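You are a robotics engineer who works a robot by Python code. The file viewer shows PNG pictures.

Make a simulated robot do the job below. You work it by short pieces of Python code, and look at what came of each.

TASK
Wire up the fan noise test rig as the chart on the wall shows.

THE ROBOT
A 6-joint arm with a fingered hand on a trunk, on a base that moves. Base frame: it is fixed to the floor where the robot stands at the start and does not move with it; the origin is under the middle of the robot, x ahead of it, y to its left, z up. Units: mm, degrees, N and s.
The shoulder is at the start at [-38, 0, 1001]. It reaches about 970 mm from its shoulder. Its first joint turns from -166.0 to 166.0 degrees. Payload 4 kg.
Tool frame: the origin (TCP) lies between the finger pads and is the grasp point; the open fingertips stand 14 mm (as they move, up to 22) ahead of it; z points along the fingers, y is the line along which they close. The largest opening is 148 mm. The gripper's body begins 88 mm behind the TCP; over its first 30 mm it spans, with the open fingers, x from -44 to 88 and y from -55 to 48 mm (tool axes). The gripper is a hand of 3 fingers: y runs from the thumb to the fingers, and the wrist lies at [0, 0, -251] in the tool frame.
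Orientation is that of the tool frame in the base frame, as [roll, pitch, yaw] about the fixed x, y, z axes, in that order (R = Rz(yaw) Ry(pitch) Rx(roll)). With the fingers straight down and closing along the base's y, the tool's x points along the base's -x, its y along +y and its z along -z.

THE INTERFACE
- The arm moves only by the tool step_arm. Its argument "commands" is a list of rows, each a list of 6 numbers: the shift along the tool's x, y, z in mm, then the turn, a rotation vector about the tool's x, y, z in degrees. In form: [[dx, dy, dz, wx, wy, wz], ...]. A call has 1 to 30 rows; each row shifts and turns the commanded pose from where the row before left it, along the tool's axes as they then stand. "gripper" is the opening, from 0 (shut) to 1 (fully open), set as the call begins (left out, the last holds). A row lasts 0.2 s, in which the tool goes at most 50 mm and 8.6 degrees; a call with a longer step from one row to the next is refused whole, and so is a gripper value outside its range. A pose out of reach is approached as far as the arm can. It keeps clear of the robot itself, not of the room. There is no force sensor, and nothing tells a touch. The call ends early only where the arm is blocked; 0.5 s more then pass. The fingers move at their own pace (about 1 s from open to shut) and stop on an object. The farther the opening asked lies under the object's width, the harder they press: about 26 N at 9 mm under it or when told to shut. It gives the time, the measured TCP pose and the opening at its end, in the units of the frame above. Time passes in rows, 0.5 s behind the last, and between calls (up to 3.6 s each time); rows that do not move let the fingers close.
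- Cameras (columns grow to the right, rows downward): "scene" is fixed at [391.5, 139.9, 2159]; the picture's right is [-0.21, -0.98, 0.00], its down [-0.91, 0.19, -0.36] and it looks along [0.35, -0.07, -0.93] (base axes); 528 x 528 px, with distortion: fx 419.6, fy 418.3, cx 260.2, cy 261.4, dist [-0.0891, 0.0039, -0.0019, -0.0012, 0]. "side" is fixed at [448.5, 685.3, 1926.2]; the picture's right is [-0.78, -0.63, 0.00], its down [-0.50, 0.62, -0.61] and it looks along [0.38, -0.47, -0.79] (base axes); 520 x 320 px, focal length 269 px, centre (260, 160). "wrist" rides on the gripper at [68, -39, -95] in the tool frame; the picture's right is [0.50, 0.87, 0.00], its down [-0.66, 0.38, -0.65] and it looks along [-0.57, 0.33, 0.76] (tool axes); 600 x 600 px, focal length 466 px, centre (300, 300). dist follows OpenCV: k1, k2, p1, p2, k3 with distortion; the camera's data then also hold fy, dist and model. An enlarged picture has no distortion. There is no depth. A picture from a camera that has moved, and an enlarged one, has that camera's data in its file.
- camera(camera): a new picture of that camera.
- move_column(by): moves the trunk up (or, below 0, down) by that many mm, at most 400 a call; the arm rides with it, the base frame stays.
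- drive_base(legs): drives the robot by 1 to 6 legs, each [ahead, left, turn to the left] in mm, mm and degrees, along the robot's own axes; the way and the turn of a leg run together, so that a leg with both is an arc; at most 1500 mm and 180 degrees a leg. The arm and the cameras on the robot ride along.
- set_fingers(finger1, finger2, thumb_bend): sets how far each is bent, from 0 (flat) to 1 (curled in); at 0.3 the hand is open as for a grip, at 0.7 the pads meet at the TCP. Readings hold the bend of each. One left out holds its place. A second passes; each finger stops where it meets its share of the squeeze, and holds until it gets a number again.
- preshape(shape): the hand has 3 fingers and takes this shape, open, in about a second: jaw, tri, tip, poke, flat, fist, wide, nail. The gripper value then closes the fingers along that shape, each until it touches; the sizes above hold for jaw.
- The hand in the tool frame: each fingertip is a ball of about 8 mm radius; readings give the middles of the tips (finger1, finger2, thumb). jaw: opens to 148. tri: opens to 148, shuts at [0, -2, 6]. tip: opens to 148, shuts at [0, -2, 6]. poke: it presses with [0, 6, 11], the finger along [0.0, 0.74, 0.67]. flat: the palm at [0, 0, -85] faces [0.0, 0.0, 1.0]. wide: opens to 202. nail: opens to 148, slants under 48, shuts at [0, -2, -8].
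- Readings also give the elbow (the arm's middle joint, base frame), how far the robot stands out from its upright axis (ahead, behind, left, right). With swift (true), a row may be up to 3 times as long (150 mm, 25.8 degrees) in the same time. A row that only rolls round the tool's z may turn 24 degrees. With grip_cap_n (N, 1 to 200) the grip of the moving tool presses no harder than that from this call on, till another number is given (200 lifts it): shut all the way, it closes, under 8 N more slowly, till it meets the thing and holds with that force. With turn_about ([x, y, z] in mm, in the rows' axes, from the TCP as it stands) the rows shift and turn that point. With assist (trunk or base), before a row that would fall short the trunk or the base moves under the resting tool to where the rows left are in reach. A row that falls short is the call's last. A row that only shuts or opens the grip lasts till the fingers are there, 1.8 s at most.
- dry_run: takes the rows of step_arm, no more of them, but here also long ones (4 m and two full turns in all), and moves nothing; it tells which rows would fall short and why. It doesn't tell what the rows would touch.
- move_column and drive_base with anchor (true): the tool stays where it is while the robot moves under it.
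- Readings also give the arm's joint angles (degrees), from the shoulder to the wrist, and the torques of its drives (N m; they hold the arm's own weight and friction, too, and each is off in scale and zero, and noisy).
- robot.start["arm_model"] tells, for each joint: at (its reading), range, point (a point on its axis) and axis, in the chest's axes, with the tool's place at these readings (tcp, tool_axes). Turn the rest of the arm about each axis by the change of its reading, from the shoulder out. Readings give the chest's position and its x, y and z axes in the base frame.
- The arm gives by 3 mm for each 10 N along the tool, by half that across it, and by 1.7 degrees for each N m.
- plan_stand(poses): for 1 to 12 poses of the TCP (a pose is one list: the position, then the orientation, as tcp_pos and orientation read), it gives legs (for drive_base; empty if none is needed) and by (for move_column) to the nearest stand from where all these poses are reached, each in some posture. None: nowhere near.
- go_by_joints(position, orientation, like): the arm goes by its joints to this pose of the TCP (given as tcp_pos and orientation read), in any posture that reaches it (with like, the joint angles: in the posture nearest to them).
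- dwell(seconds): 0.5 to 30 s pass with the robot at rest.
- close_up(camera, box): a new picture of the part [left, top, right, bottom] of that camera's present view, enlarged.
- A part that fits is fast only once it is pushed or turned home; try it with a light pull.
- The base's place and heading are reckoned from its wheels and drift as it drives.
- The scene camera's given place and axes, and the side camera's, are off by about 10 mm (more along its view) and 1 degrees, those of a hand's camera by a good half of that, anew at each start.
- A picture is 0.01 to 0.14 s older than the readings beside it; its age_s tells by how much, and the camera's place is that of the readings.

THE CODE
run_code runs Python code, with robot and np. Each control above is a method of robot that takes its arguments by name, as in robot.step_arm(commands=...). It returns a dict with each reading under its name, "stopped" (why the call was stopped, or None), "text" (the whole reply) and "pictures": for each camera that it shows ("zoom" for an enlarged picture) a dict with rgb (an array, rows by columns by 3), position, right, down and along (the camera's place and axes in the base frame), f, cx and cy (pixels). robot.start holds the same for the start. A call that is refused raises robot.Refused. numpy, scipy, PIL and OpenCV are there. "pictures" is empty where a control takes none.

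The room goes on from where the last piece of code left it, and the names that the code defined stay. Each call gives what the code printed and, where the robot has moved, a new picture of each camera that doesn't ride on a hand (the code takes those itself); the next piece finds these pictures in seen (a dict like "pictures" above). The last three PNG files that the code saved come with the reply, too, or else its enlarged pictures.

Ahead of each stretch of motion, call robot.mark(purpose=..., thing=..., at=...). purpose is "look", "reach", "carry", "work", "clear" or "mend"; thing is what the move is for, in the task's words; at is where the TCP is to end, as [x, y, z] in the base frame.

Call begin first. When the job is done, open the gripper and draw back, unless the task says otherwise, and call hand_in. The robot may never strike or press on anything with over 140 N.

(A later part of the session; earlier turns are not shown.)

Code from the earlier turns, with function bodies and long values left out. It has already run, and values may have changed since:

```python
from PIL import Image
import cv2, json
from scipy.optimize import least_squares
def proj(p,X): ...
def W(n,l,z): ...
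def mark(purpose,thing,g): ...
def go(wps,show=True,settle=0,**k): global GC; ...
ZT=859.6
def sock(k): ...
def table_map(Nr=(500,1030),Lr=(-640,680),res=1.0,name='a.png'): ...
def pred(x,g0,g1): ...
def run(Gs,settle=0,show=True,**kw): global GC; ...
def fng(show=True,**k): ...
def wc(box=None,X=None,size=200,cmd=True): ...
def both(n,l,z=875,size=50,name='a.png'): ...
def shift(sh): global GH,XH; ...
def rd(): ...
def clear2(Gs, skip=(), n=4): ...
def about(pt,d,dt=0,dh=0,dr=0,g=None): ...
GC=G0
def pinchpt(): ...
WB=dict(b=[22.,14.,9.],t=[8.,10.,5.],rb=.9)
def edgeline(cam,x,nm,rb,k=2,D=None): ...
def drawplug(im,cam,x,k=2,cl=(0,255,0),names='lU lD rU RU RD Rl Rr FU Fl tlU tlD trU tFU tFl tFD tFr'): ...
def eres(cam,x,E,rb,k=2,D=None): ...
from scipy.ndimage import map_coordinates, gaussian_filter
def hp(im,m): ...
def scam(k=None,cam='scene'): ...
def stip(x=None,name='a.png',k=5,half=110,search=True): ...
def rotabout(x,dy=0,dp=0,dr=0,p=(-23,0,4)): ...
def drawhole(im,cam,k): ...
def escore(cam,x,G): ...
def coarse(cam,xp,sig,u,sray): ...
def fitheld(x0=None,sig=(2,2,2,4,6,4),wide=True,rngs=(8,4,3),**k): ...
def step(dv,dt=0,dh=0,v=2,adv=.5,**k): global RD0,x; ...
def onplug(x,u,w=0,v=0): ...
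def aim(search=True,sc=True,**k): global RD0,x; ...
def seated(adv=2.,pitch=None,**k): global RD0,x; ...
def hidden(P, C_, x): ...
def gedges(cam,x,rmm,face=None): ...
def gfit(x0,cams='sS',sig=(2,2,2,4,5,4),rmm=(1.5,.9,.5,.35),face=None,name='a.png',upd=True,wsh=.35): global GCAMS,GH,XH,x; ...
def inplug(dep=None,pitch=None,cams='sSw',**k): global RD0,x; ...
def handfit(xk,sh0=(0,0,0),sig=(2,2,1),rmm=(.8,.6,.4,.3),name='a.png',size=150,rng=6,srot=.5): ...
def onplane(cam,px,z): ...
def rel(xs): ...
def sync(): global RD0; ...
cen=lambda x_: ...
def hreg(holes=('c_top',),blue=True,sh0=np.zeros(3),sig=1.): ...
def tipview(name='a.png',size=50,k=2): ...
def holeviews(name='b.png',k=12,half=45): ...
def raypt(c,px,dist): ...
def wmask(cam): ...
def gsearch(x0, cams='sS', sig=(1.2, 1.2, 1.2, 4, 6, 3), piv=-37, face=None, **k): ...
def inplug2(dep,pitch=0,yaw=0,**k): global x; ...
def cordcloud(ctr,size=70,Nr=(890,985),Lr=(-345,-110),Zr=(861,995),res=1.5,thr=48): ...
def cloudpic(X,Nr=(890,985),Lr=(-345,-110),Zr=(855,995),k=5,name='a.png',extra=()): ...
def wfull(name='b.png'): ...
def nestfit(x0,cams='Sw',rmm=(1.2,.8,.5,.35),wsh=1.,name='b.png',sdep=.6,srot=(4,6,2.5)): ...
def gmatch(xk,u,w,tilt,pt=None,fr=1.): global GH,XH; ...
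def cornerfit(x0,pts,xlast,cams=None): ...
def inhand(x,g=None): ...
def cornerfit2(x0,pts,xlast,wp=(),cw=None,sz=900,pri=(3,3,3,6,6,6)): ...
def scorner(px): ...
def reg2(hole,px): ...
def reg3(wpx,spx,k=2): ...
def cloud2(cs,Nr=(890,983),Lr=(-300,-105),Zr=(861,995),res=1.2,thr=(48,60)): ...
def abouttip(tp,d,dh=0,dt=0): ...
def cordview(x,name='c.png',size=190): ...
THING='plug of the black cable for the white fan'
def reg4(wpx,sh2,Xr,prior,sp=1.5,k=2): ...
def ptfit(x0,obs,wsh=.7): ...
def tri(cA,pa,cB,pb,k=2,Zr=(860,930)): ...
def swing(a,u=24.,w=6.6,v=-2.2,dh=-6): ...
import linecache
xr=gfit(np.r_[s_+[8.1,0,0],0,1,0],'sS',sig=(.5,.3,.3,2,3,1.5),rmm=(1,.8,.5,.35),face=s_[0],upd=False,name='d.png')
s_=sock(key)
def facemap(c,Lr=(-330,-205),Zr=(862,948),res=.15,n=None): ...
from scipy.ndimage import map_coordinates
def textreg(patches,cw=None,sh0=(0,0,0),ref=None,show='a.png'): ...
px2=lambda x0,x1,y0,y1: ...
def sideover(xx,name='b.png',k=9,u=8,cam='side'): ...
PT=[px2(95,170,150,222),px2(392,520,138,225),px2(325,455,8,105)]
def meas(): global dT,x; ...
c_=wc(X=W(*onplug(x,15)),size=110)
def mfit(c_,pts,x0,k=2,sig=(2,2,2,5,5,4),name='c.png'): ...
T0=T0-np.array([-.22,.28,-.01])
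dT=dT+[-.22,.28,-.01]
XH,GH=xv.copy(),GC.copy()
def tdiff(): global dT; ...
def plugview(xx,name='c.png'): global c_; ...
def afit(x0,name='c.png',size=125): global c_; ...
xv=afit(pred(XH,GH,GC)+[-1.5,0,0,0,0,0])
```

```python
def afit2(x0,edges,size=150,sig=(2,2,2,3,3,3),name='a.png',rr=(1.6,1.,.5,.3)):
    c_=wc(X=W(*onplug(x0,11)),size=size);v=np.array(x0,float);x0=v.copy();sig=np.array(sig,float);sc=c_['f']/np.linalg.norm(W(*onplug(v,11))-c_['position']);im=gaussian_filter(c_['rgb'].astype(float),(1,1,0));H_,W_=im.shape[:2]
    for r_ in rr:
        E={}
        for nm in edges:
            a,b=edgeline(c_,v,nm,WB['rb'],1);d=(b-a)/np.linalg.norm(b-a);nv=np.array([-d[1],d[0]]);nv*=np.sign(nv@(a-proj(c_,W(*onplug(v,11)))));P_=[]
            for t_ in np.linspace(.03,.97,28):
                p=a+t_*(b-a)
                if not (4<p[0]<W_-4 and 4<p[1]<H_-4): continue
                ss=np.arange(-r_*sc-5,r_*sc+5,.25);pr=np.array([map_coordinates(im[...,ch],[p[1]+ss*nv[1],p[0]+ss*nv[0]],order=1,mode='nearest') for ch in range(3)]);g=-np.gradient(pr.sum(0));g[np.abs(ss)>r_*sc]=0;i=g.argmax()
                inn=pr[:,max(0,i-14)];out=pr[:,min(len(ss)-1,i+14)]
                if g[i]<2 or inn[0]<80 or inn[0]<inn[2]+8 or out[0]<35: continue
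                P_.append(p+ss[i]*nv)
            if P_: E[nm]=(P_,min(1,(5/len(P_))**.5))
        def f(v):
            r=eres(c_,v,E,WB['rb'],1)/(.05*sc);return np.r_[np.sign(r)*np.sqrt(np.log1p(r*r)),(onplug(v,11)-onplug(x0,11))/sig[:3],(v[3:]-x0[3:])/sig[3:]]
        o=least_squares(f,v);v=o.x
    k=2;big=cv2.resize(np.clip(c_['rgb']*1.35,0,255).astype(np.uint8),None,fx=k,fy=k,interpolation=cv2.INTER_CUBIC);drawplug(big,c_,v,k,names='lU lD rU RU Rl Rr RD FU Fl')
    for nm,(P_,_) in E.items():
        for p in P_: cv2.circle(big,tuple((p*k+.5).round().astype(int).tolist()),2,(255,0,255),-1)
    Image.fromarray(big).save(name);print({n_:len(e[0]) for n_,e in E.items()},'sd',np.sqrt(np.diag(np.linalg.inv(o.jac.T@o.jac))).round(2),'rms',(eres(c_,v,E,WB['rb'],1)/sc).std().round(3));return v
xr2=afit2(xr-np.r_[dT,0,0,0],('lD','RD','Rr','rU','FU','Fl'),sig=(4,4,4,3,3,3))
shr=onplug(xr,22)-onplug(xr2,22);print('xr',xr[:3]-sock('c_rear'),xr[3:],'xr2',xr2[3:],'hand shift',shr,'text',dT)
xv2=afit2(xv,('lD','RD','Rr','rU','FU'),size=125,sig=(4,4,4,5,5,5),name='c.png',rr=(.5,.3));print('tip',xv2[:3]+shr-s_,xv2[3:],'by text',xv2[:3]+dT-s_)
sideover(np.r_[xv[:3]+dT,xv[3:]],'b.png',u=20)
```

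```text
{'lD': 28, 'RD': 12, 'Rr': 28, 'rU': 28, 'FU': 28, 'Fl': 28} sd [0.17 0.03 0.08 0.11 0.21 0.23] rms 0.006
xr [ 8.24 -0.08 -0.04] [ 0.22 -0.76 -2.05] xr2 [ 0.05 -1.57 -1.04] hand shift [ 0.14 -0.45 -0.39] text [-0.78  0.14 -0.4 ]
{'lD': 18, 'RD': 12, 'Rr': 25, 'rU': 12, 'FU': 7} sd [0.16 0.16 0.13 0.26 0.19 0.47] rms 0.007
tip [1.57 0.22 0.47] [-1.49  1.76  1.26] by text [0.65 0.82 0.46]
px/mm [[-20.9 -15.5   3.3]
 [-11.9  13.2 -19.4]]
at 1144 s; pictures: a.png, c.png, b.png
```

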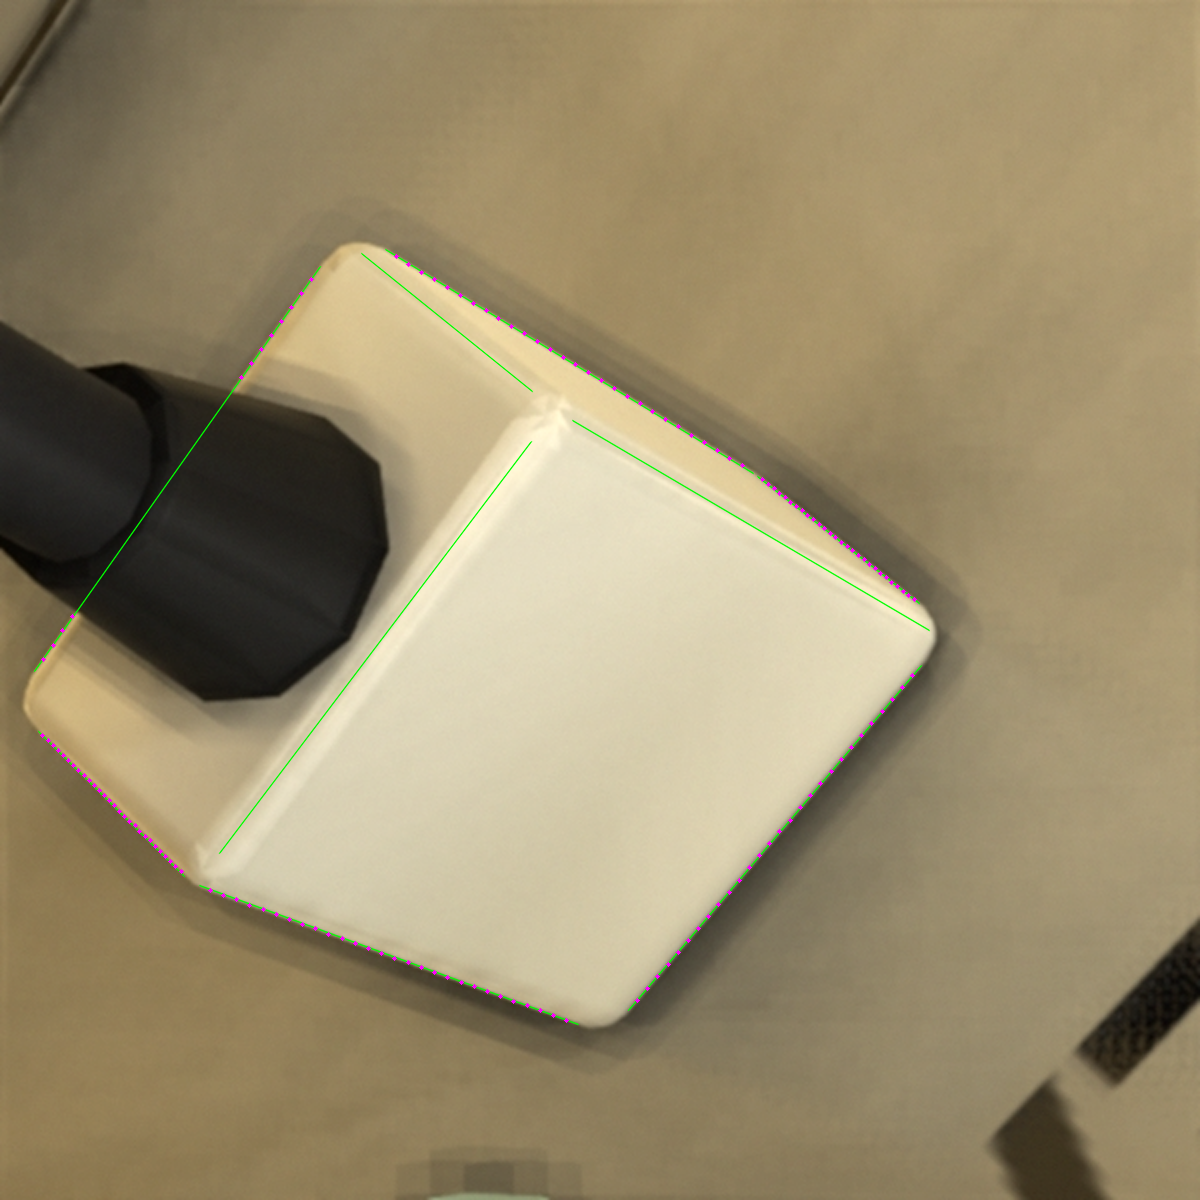

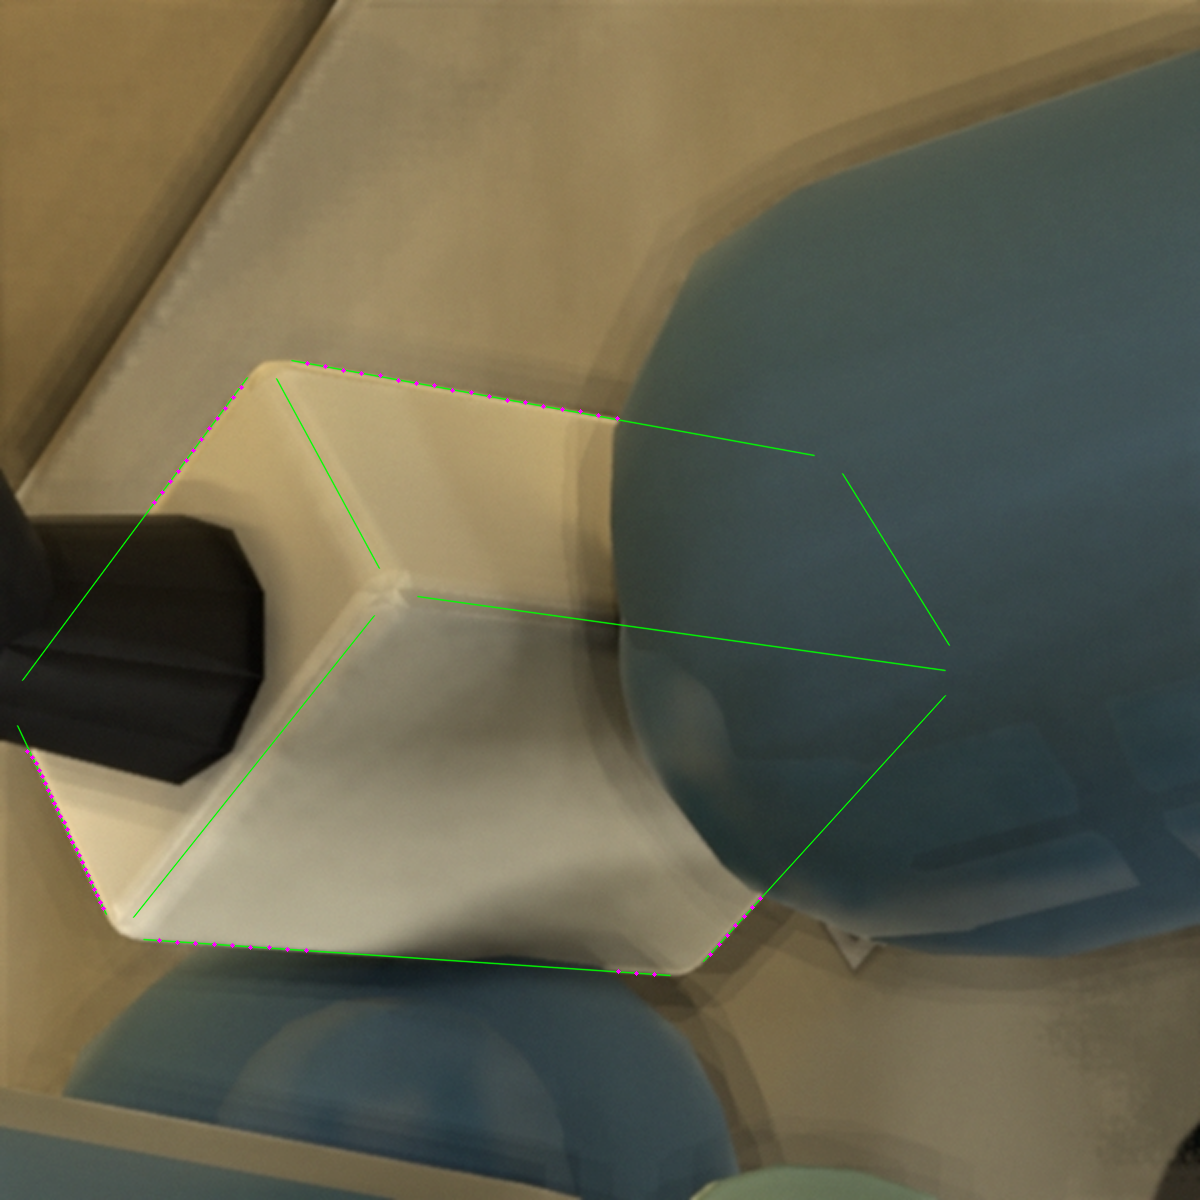

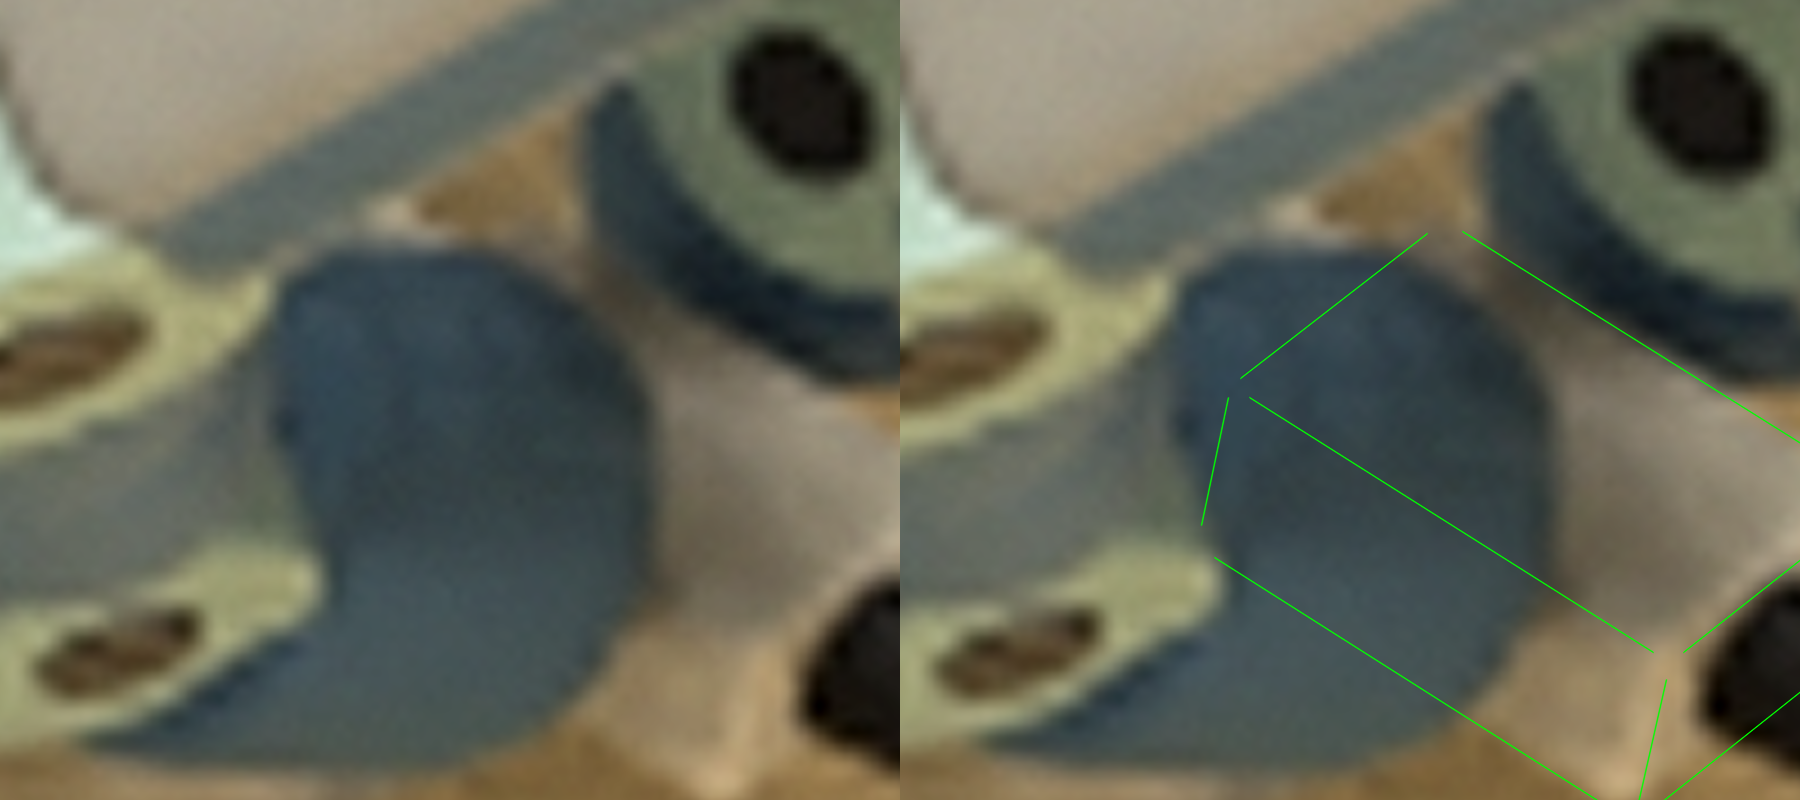

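```python
x=xv2.copy();d=s_+[1.4,0,0]-x[:3];XH,GH=x.copy(),GC.copy();shift(d);RD0=rd();pp=pinchpt();print(d,clear2([GC]))
Gs=np.array([about(pp,np.array(d_,float),dt=t_,dh=h_) for d_,t_,h_ in (((-1.2,0,1.),0,0),((-6,0,12),1,0),((-16,0,26),7,-1),((-25,0,32),12.5,-3),((-27,0,33),14.5,-3.5))])
for g in Gs: print(g.round(1),clear2([g])[:3])
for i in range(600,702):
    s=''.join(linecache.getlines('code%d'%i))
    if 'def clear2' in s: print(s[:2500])
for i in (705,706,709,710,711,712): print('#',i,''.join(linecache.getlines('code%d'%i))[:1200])
```

```text
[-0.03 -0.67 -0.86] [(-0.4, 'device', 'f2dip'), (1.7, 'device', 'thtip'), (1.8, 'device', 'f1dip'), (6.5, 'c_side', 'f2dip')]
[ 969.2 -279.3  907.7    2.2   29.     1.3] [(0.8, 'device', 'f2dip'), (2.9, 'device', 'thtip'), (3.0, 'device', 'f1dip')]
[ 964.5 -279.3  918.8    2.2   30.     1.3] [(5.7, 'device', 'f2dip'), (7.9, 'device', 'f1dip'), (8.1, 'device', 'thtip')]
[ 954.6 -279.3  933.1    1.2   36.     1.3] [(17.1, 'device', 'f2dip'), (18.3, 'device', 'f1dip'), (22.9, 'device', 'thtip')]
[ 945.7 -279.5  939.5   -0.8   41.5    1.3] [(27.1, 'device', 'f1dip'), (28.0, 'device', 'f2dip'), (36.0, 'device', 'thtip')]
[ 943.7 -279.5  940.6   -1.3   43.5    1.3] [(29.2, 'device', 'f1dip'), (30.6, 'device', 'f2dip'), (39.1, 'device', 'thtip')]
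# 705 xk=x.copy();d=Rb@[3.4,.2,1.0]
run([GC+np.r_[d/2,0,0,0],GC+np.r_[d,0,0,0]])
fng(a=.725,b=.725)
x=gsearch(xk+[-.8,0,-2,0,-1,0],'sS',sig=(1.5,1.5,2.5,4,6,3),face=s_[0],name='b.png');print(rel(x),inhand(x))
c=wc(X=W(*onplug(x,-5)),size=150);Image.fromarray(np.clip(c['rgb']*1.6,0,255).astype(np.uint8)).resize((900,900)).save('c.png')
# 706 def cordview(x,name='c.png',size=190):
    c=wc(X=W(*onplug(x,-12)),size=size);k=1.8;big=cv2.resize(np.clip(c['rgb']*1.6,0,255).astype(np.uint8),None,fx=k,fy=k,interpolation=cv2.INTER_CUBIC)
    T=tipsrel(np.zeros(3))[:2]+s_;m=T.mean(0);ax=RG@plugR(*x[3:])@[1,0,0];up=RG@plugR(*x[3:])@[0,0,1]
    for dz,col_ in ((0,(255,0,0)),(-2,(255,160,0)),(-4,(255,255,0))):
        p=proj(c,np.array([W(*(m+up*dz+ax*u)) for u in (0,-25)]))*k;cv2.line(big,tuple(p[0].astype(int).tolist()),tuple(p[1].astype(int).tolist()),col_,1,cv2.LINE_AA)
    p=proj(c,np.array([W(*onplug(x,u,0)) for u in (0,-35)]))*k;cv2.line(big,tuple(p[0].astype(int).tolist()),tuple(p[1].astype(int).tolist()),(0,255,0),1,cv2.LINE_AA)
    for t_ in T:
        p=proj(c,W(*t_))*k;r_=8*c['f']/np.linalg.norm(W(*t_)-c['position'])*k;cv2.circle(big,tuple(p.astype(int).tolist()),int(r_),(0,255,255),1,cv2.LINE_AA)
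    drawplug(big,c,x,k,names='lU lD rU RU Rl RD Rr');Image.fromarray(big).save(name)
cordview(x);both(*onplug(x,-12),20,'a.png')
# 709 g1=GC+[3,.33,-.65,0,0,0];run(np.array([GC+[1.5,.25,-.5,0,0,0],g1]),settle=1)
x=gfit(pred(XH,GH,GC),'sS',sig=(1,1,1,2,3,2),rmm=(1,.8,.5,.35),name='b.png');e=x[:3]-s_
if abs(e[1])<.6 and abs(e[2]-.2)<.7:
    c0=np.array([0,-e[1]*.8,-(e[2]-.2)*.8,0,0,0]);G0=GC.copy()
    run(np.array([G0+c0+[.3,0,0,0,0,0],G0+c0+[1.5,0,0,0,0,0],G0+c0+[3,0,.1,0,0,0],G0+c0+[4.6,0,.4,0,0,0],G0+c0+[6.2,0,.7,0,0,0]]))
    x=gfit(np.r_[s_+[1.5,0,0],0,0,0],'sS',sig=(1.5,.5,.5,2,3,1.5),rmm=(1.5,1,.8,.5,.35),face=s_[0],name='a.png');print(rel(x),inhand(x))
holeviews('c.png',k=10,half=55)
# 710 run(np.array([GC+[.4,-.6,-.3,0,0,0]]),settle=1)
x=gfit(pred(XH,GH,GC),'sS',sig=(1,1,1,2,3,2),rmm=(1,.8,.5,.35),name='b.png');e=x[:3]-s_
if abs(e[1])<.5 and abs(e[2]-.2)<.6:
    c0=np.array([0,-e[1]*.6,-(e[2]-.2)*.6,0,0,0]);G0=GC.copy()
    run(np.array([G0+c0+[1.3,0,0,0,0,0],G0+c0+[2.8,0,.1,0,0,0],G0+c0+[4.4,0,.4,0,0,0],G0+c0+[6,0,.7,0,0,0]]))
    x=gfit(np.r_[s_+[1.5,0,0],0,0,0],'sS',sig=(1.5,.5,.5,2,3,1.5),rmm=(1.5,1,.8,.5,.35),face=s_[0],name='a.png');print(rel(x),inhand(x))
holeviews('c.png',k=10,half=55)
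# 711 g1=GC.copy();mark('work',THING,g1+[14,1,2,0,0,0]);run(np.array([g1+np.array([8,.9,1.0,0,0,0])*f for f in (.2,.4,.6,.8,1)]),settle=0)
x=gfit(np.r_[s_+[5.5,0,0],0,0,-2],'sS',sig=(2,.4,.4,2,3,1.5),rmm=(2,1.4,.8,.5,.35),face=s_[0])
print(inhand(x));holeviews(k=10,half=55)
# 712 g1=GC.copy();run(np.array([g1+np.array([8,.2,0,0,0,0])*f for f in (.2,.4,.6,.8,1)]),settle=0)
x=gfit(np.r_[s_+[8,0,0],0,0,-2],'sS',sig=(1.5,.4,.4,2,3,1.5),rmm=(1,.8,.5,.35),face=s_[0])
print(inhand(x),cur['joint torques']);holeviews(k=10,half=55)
at 1144 s; pictures: none, as the robot has not moved
```

```python
Gs=np.array([about(pp,np.array(d_,float),dt=t_,dh=h_) for d_,t_,h_ in (((-.7,0,.3),0,0),((-2.2,0,2.5),.5,0),((-7,0,13),2,0),((-16,0,26),7,-1),((-25,0,32),12.5,-3),((-27,0,33),14.5,-3.5))])
mark('clear',THING,Gs[-1])
run(Gs,gripper=.16,grip_cap_n=18,settle=1)
fng(a=.63,b=.63,t=1)
wfull('c.png')
xk,sh=nestfit(np.r_[s_+[1.3,0,0],-1,2,0],rmm=(1.8,1.2,.8,.5,.35));both(*(s_+[-25,10,-10]),40,'a.png')
```

```text
t 1146.9 g [ 943.34 -281.32  940.56   -1.23   43.6     1.4 ] err [-0.33 -1.82 -0.05  0.12  0.1   0.08] q [ 28.2  13.8  92.   50.7  31.  -60.9] tips [[15.8, 10.1, -7.8], [-17.6, 10.2, -7.4]]
t 1148.2 bend [0.7, 0.7, 0.93] [[12.2, 6.9, 0.3], [-12.6, 6.6, -0.9], [-0.1, 18.6, -29.3]] w 18.6
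nest [ 1.86  0.04 -0.01] [-1.29  2.47 -2.94] hand shift [-0.62 -1.21 -0.22]
at 1148 s; pictures: scene, side, c.png, b.png, a.png
```

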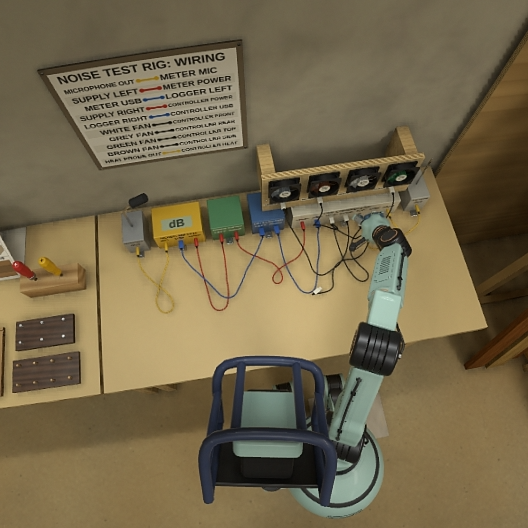

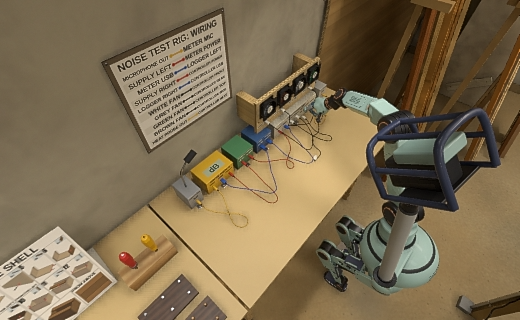

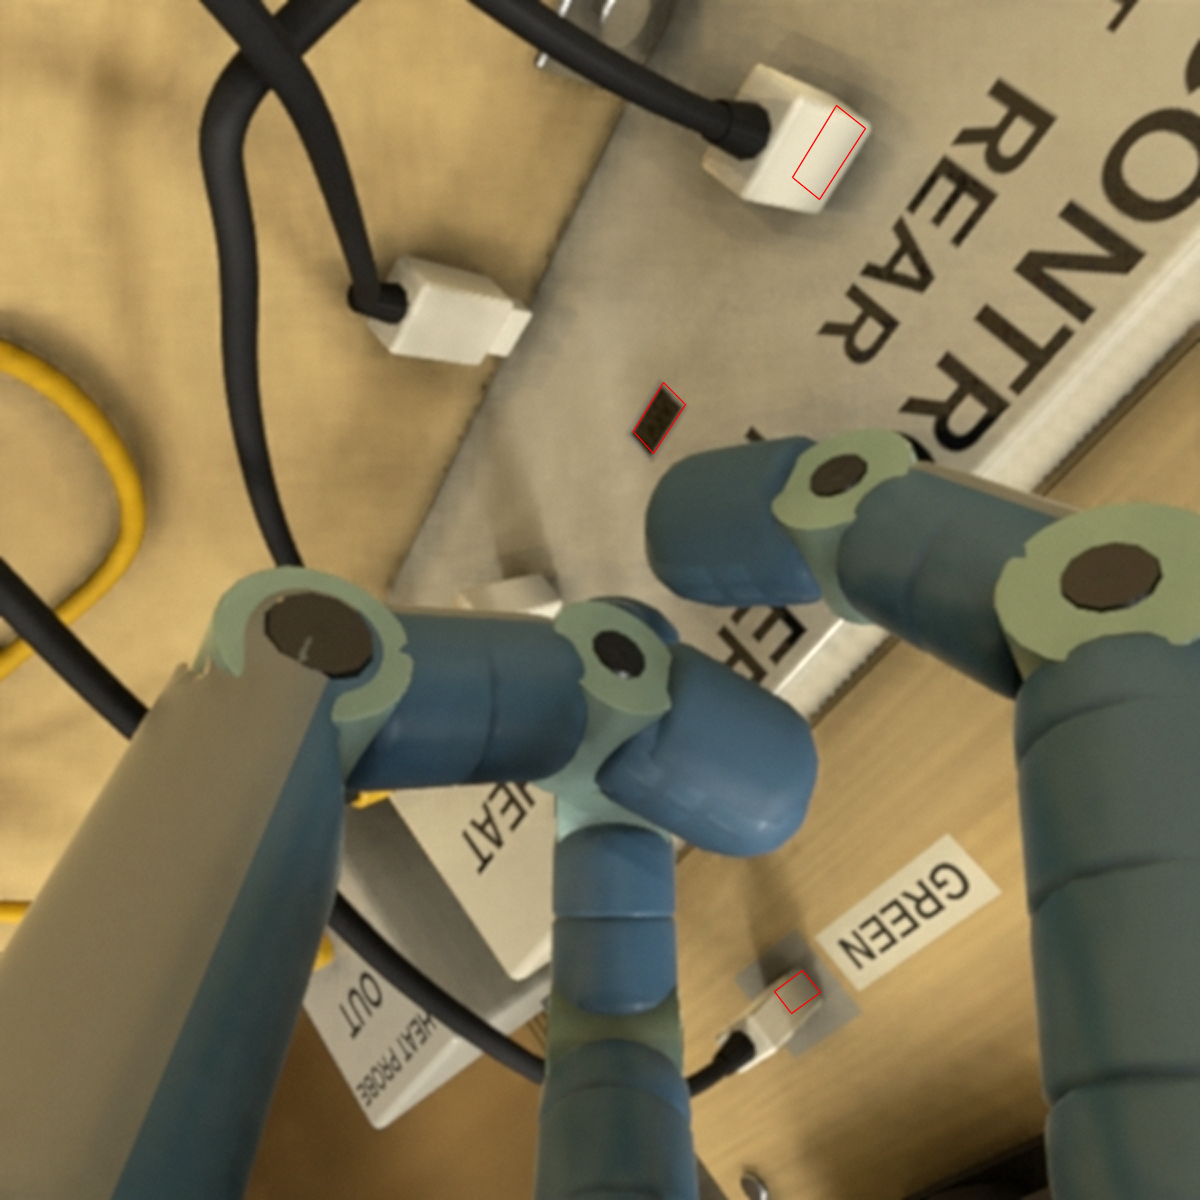

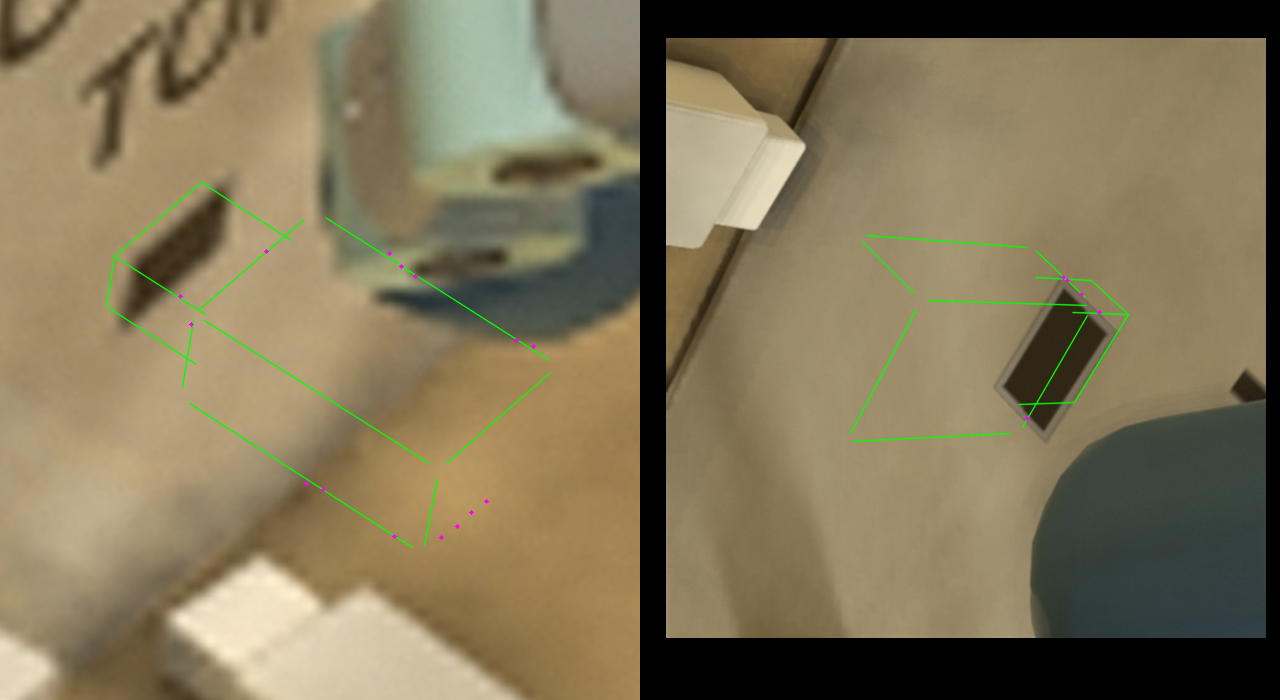

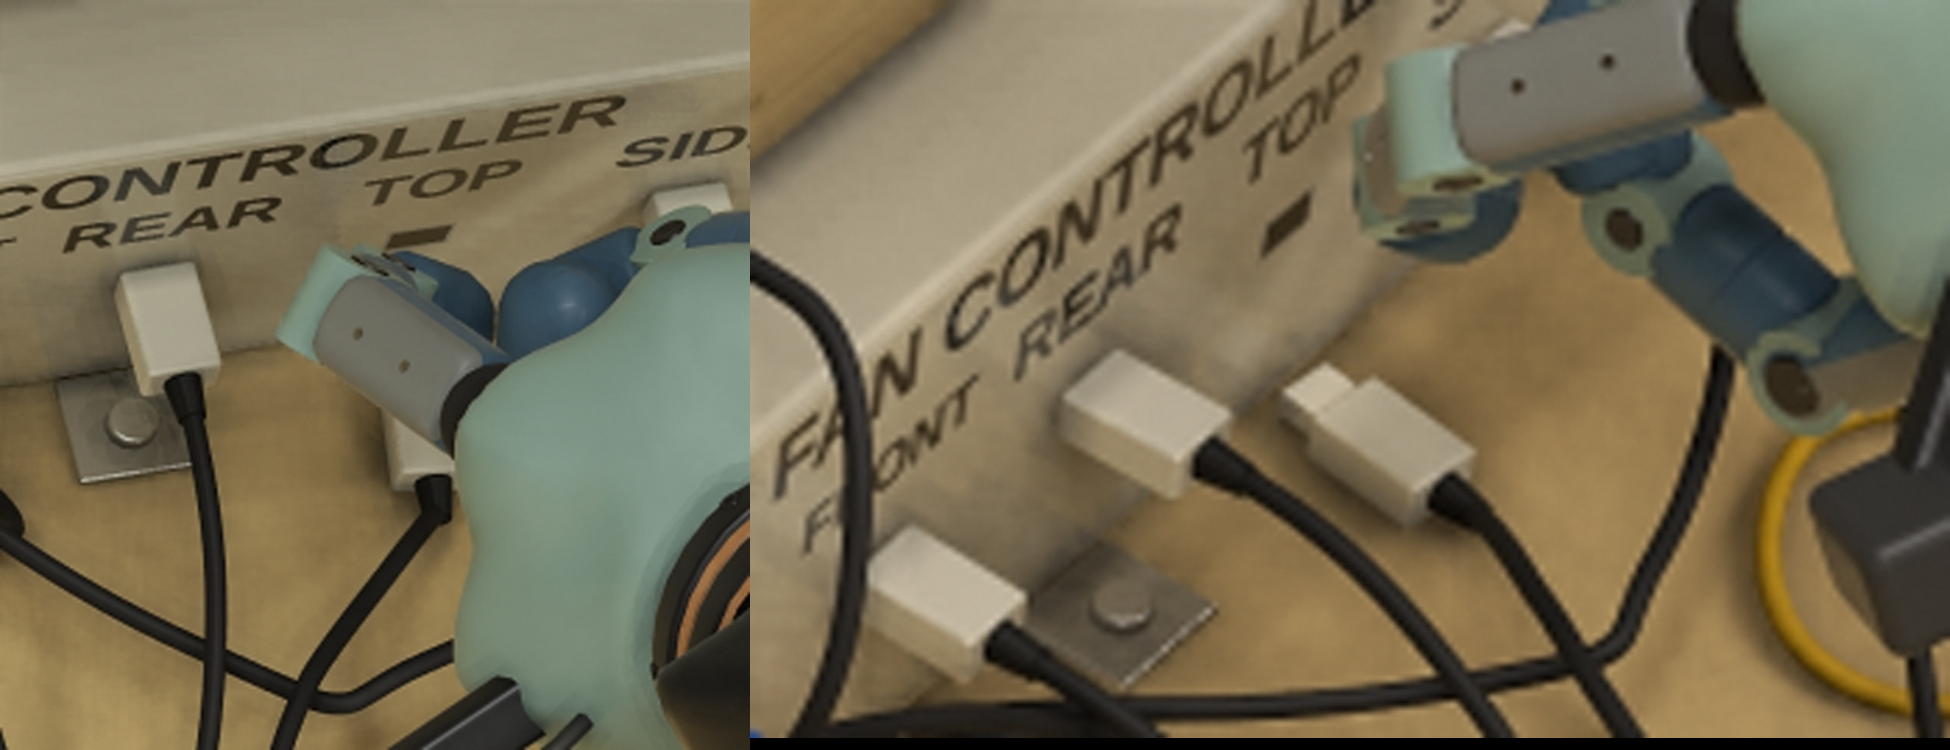

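```python
xf=gsearch(np.r_[978,-277,ZT+4.5,-3,0,0],'S',sig=(4,4,1,5,3,2),piv=-15,name='b.png',upd=False)
xw=afit2(xf,('lD','RD','Rr','rU','FU','Fl'),size=125,sig=(4,4,4,8,8,8),name='c.png',rr=(3,2,1.2,.6,.3));print(xf,xw,rel(xw))
t=table_map((700,1030),(-420,-60),.33,'a.png')
```

```text
plug rel [ -3.97   8.32 -34.65] ypr [-4.58  3.38  3.38] sd [0.72 1.24 1.32 0.79 0.8  0.72] n [48] wrist off 
{'RD': 3, 'Rr': 12, 'FU': 21} sd [1.62 2.47 0.89 4.15 2.78 4.29] rms 0.053
[ 980.32 -270.48  864.86   -4.58    3.38    3.38] [ 983.57 -270.07  867.11    8.52   16.56    9.18] [[17.0, 19.6, 71.9], [12.0, -4.1, 77.4]]
at 1148 s; pictures: b.png, c.png, a.png
```

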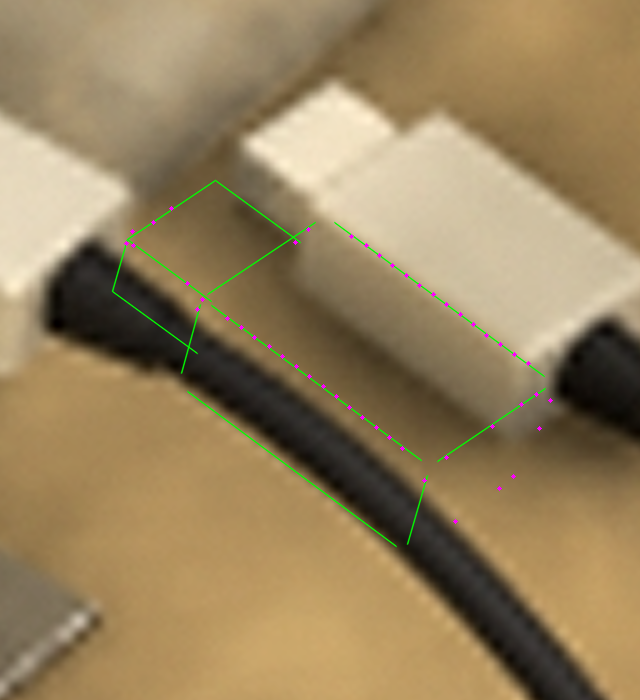

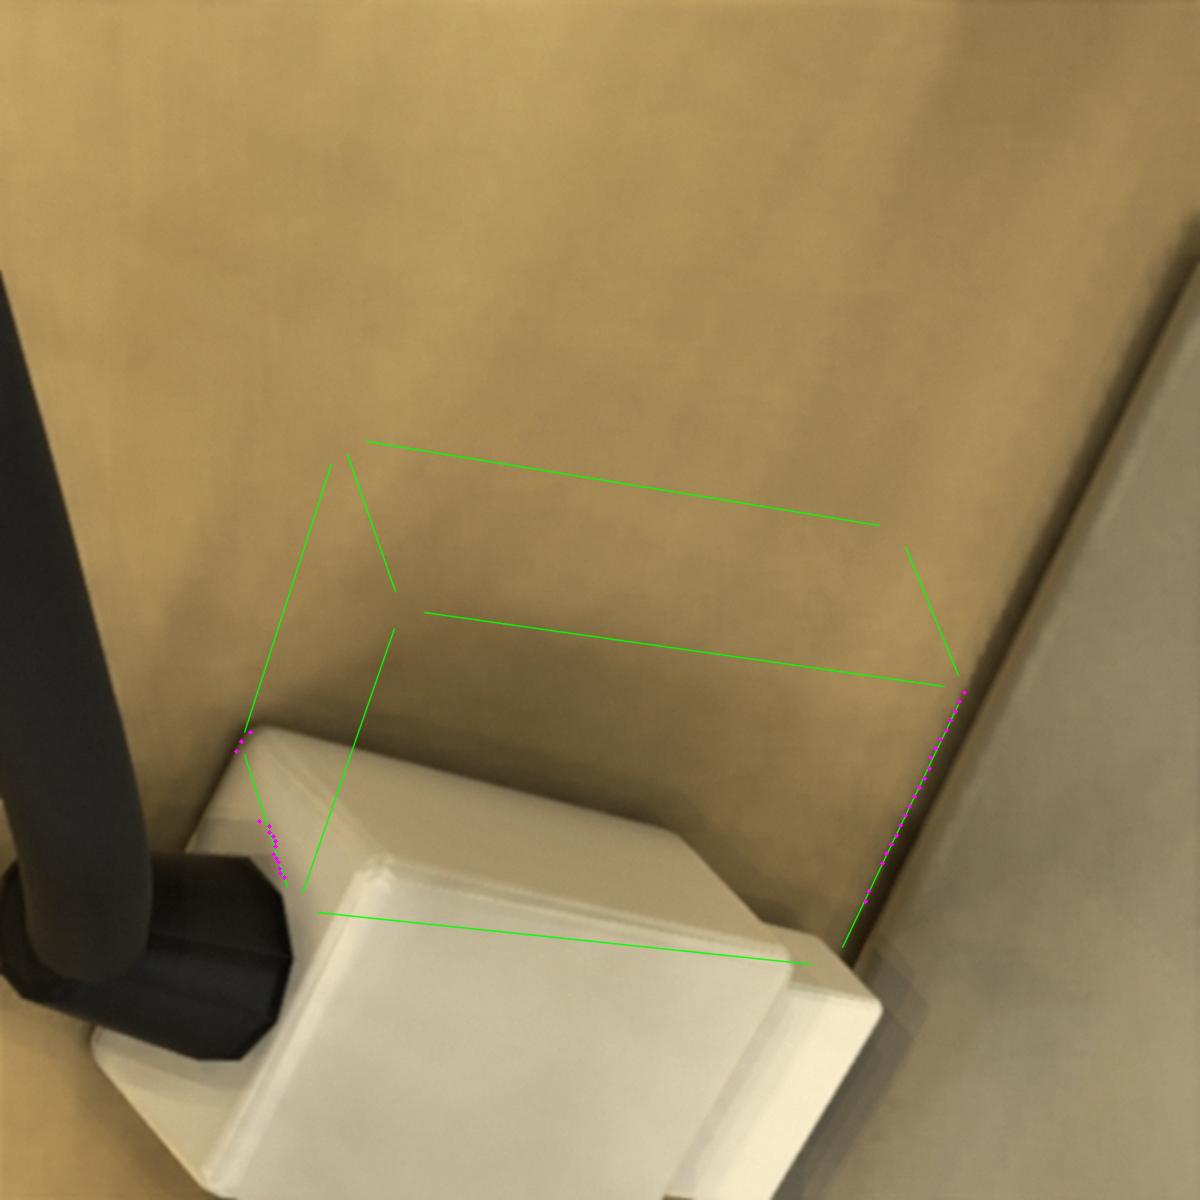

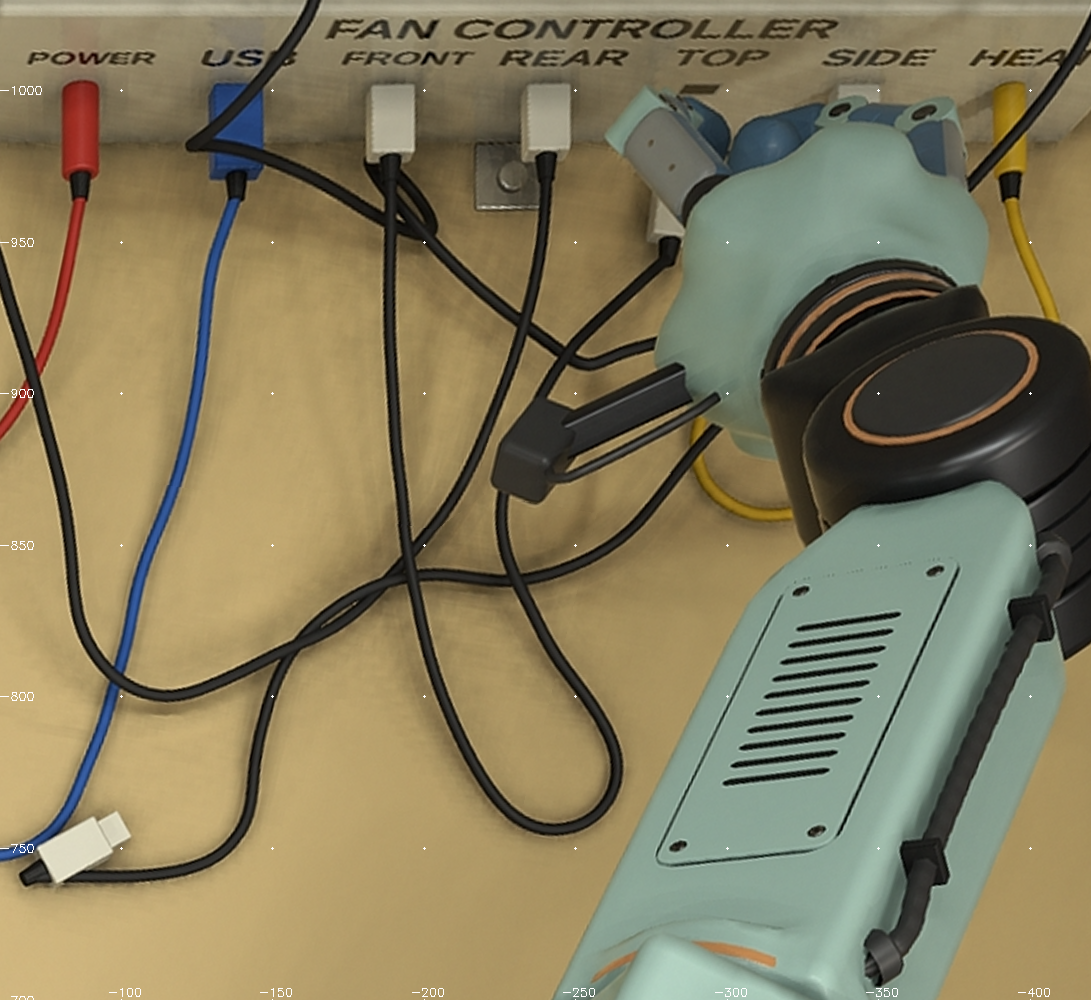

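```python
xf=gfit(np.r_[980,-282,ZT+4.5,-5,0,0],'sS',sig=(3,3,.5,4,2,2),rmm=(2,1.5,.9,.5,.35),name='b.png',upd=False)
xw=afit2(xf,('lD','RD','Rr','rU','FU','Fl'),size=110,sig=(4,4,4,8,8,8),name='c.png',rr=(2.5,2,1.2,.6,.3));print(xf,xw)
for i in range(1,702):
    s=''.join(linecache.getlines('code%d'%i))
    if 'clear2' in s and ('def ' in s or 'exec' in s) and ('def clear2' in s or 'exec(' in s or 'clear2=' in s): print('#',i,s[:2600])
```

```text
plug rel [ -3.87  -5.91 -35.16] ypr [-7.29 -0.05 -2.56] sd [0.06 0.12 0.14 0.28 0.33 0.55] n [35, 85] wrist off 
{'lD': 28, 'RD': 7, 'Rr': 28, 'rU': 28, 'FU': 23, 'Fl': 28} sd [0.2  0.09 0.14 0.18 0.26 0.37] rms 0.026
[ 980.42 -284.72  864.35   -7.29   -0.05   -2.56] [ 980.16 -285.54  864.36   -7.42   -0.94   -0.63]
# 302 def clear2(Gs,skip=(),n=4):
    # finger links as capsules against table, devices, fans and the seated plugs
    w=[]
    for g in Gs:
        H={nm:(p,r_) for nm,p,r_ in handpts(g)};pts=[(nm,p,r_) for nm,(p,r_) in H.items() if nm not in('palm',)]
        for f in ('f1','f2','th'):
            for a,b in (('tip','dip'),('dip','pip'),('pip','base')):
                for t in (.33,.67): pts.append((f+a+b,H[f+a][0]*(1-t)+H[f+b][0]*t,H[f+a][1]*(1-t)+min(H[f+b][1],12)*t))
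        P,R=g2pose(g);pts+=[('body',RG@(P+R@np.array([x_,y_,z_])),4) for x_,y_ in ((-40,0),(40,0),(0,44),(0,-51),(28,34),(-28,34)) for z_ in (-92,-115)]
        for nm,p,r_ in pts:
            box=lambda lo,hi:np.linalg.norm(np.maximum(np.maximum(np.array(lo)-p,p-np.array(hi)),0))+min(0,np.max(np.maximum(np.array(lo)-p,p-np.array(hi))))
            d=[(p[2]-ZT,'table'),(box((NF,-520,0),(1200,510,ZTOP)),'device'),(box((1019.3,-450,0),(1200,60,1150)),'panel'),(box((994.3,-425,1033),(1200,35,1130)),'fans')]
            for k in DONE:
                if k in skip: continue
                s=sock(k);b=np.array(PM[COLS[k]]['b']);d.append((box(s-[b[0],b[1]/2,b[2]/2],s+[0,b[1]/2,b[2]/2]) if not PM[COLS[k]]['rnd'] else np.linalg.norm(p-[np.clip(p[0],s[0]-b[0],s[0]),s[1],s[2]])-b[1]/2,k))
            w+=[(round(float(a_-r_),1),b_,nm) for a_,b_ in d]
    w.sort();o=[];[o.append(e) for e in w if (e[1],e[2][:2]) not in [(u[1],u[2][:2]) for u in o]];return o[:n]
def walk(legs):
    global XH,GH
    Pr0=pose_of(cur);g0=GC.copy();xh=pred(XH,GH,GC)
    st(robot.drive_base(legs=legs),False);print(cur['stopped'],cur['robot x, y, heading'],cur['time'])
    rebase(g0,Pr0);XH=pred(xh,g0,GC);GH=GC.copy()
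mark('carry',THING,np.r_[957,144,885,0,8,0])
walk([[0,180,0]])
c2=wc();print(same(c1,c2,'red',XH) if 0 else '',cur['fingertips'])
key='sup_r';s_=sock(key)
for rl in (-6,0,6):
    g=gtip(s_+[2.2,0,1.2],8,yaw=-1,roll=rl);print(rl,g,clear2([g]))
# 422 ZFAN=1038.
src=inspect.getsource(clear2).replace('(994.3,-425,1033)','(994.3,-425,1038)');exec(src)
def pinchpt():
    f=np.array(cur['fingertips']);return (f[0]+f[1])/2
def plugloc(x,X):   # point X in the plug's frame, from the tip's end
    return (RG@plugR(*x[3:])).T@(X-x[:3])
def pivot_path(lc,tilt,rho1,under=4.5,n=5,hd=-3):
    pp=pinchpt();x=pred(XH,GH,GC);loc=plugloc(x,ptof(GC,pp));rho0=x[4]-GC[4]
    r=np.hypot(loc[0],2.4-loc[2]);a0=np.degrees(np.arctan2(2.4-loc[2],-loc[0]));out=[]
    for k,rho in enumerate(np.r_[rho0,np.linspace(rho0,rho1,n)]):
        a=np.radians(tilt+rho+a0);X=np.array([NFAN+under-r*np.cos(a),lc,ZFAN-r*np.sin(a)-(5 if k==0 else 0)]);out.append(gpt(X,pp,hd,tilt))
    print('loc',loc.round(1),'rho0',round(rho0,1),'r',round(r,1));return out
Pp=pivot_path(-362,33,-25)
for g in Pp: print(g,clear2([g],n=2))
at 1148 s; pictures: b.png, c.png
```

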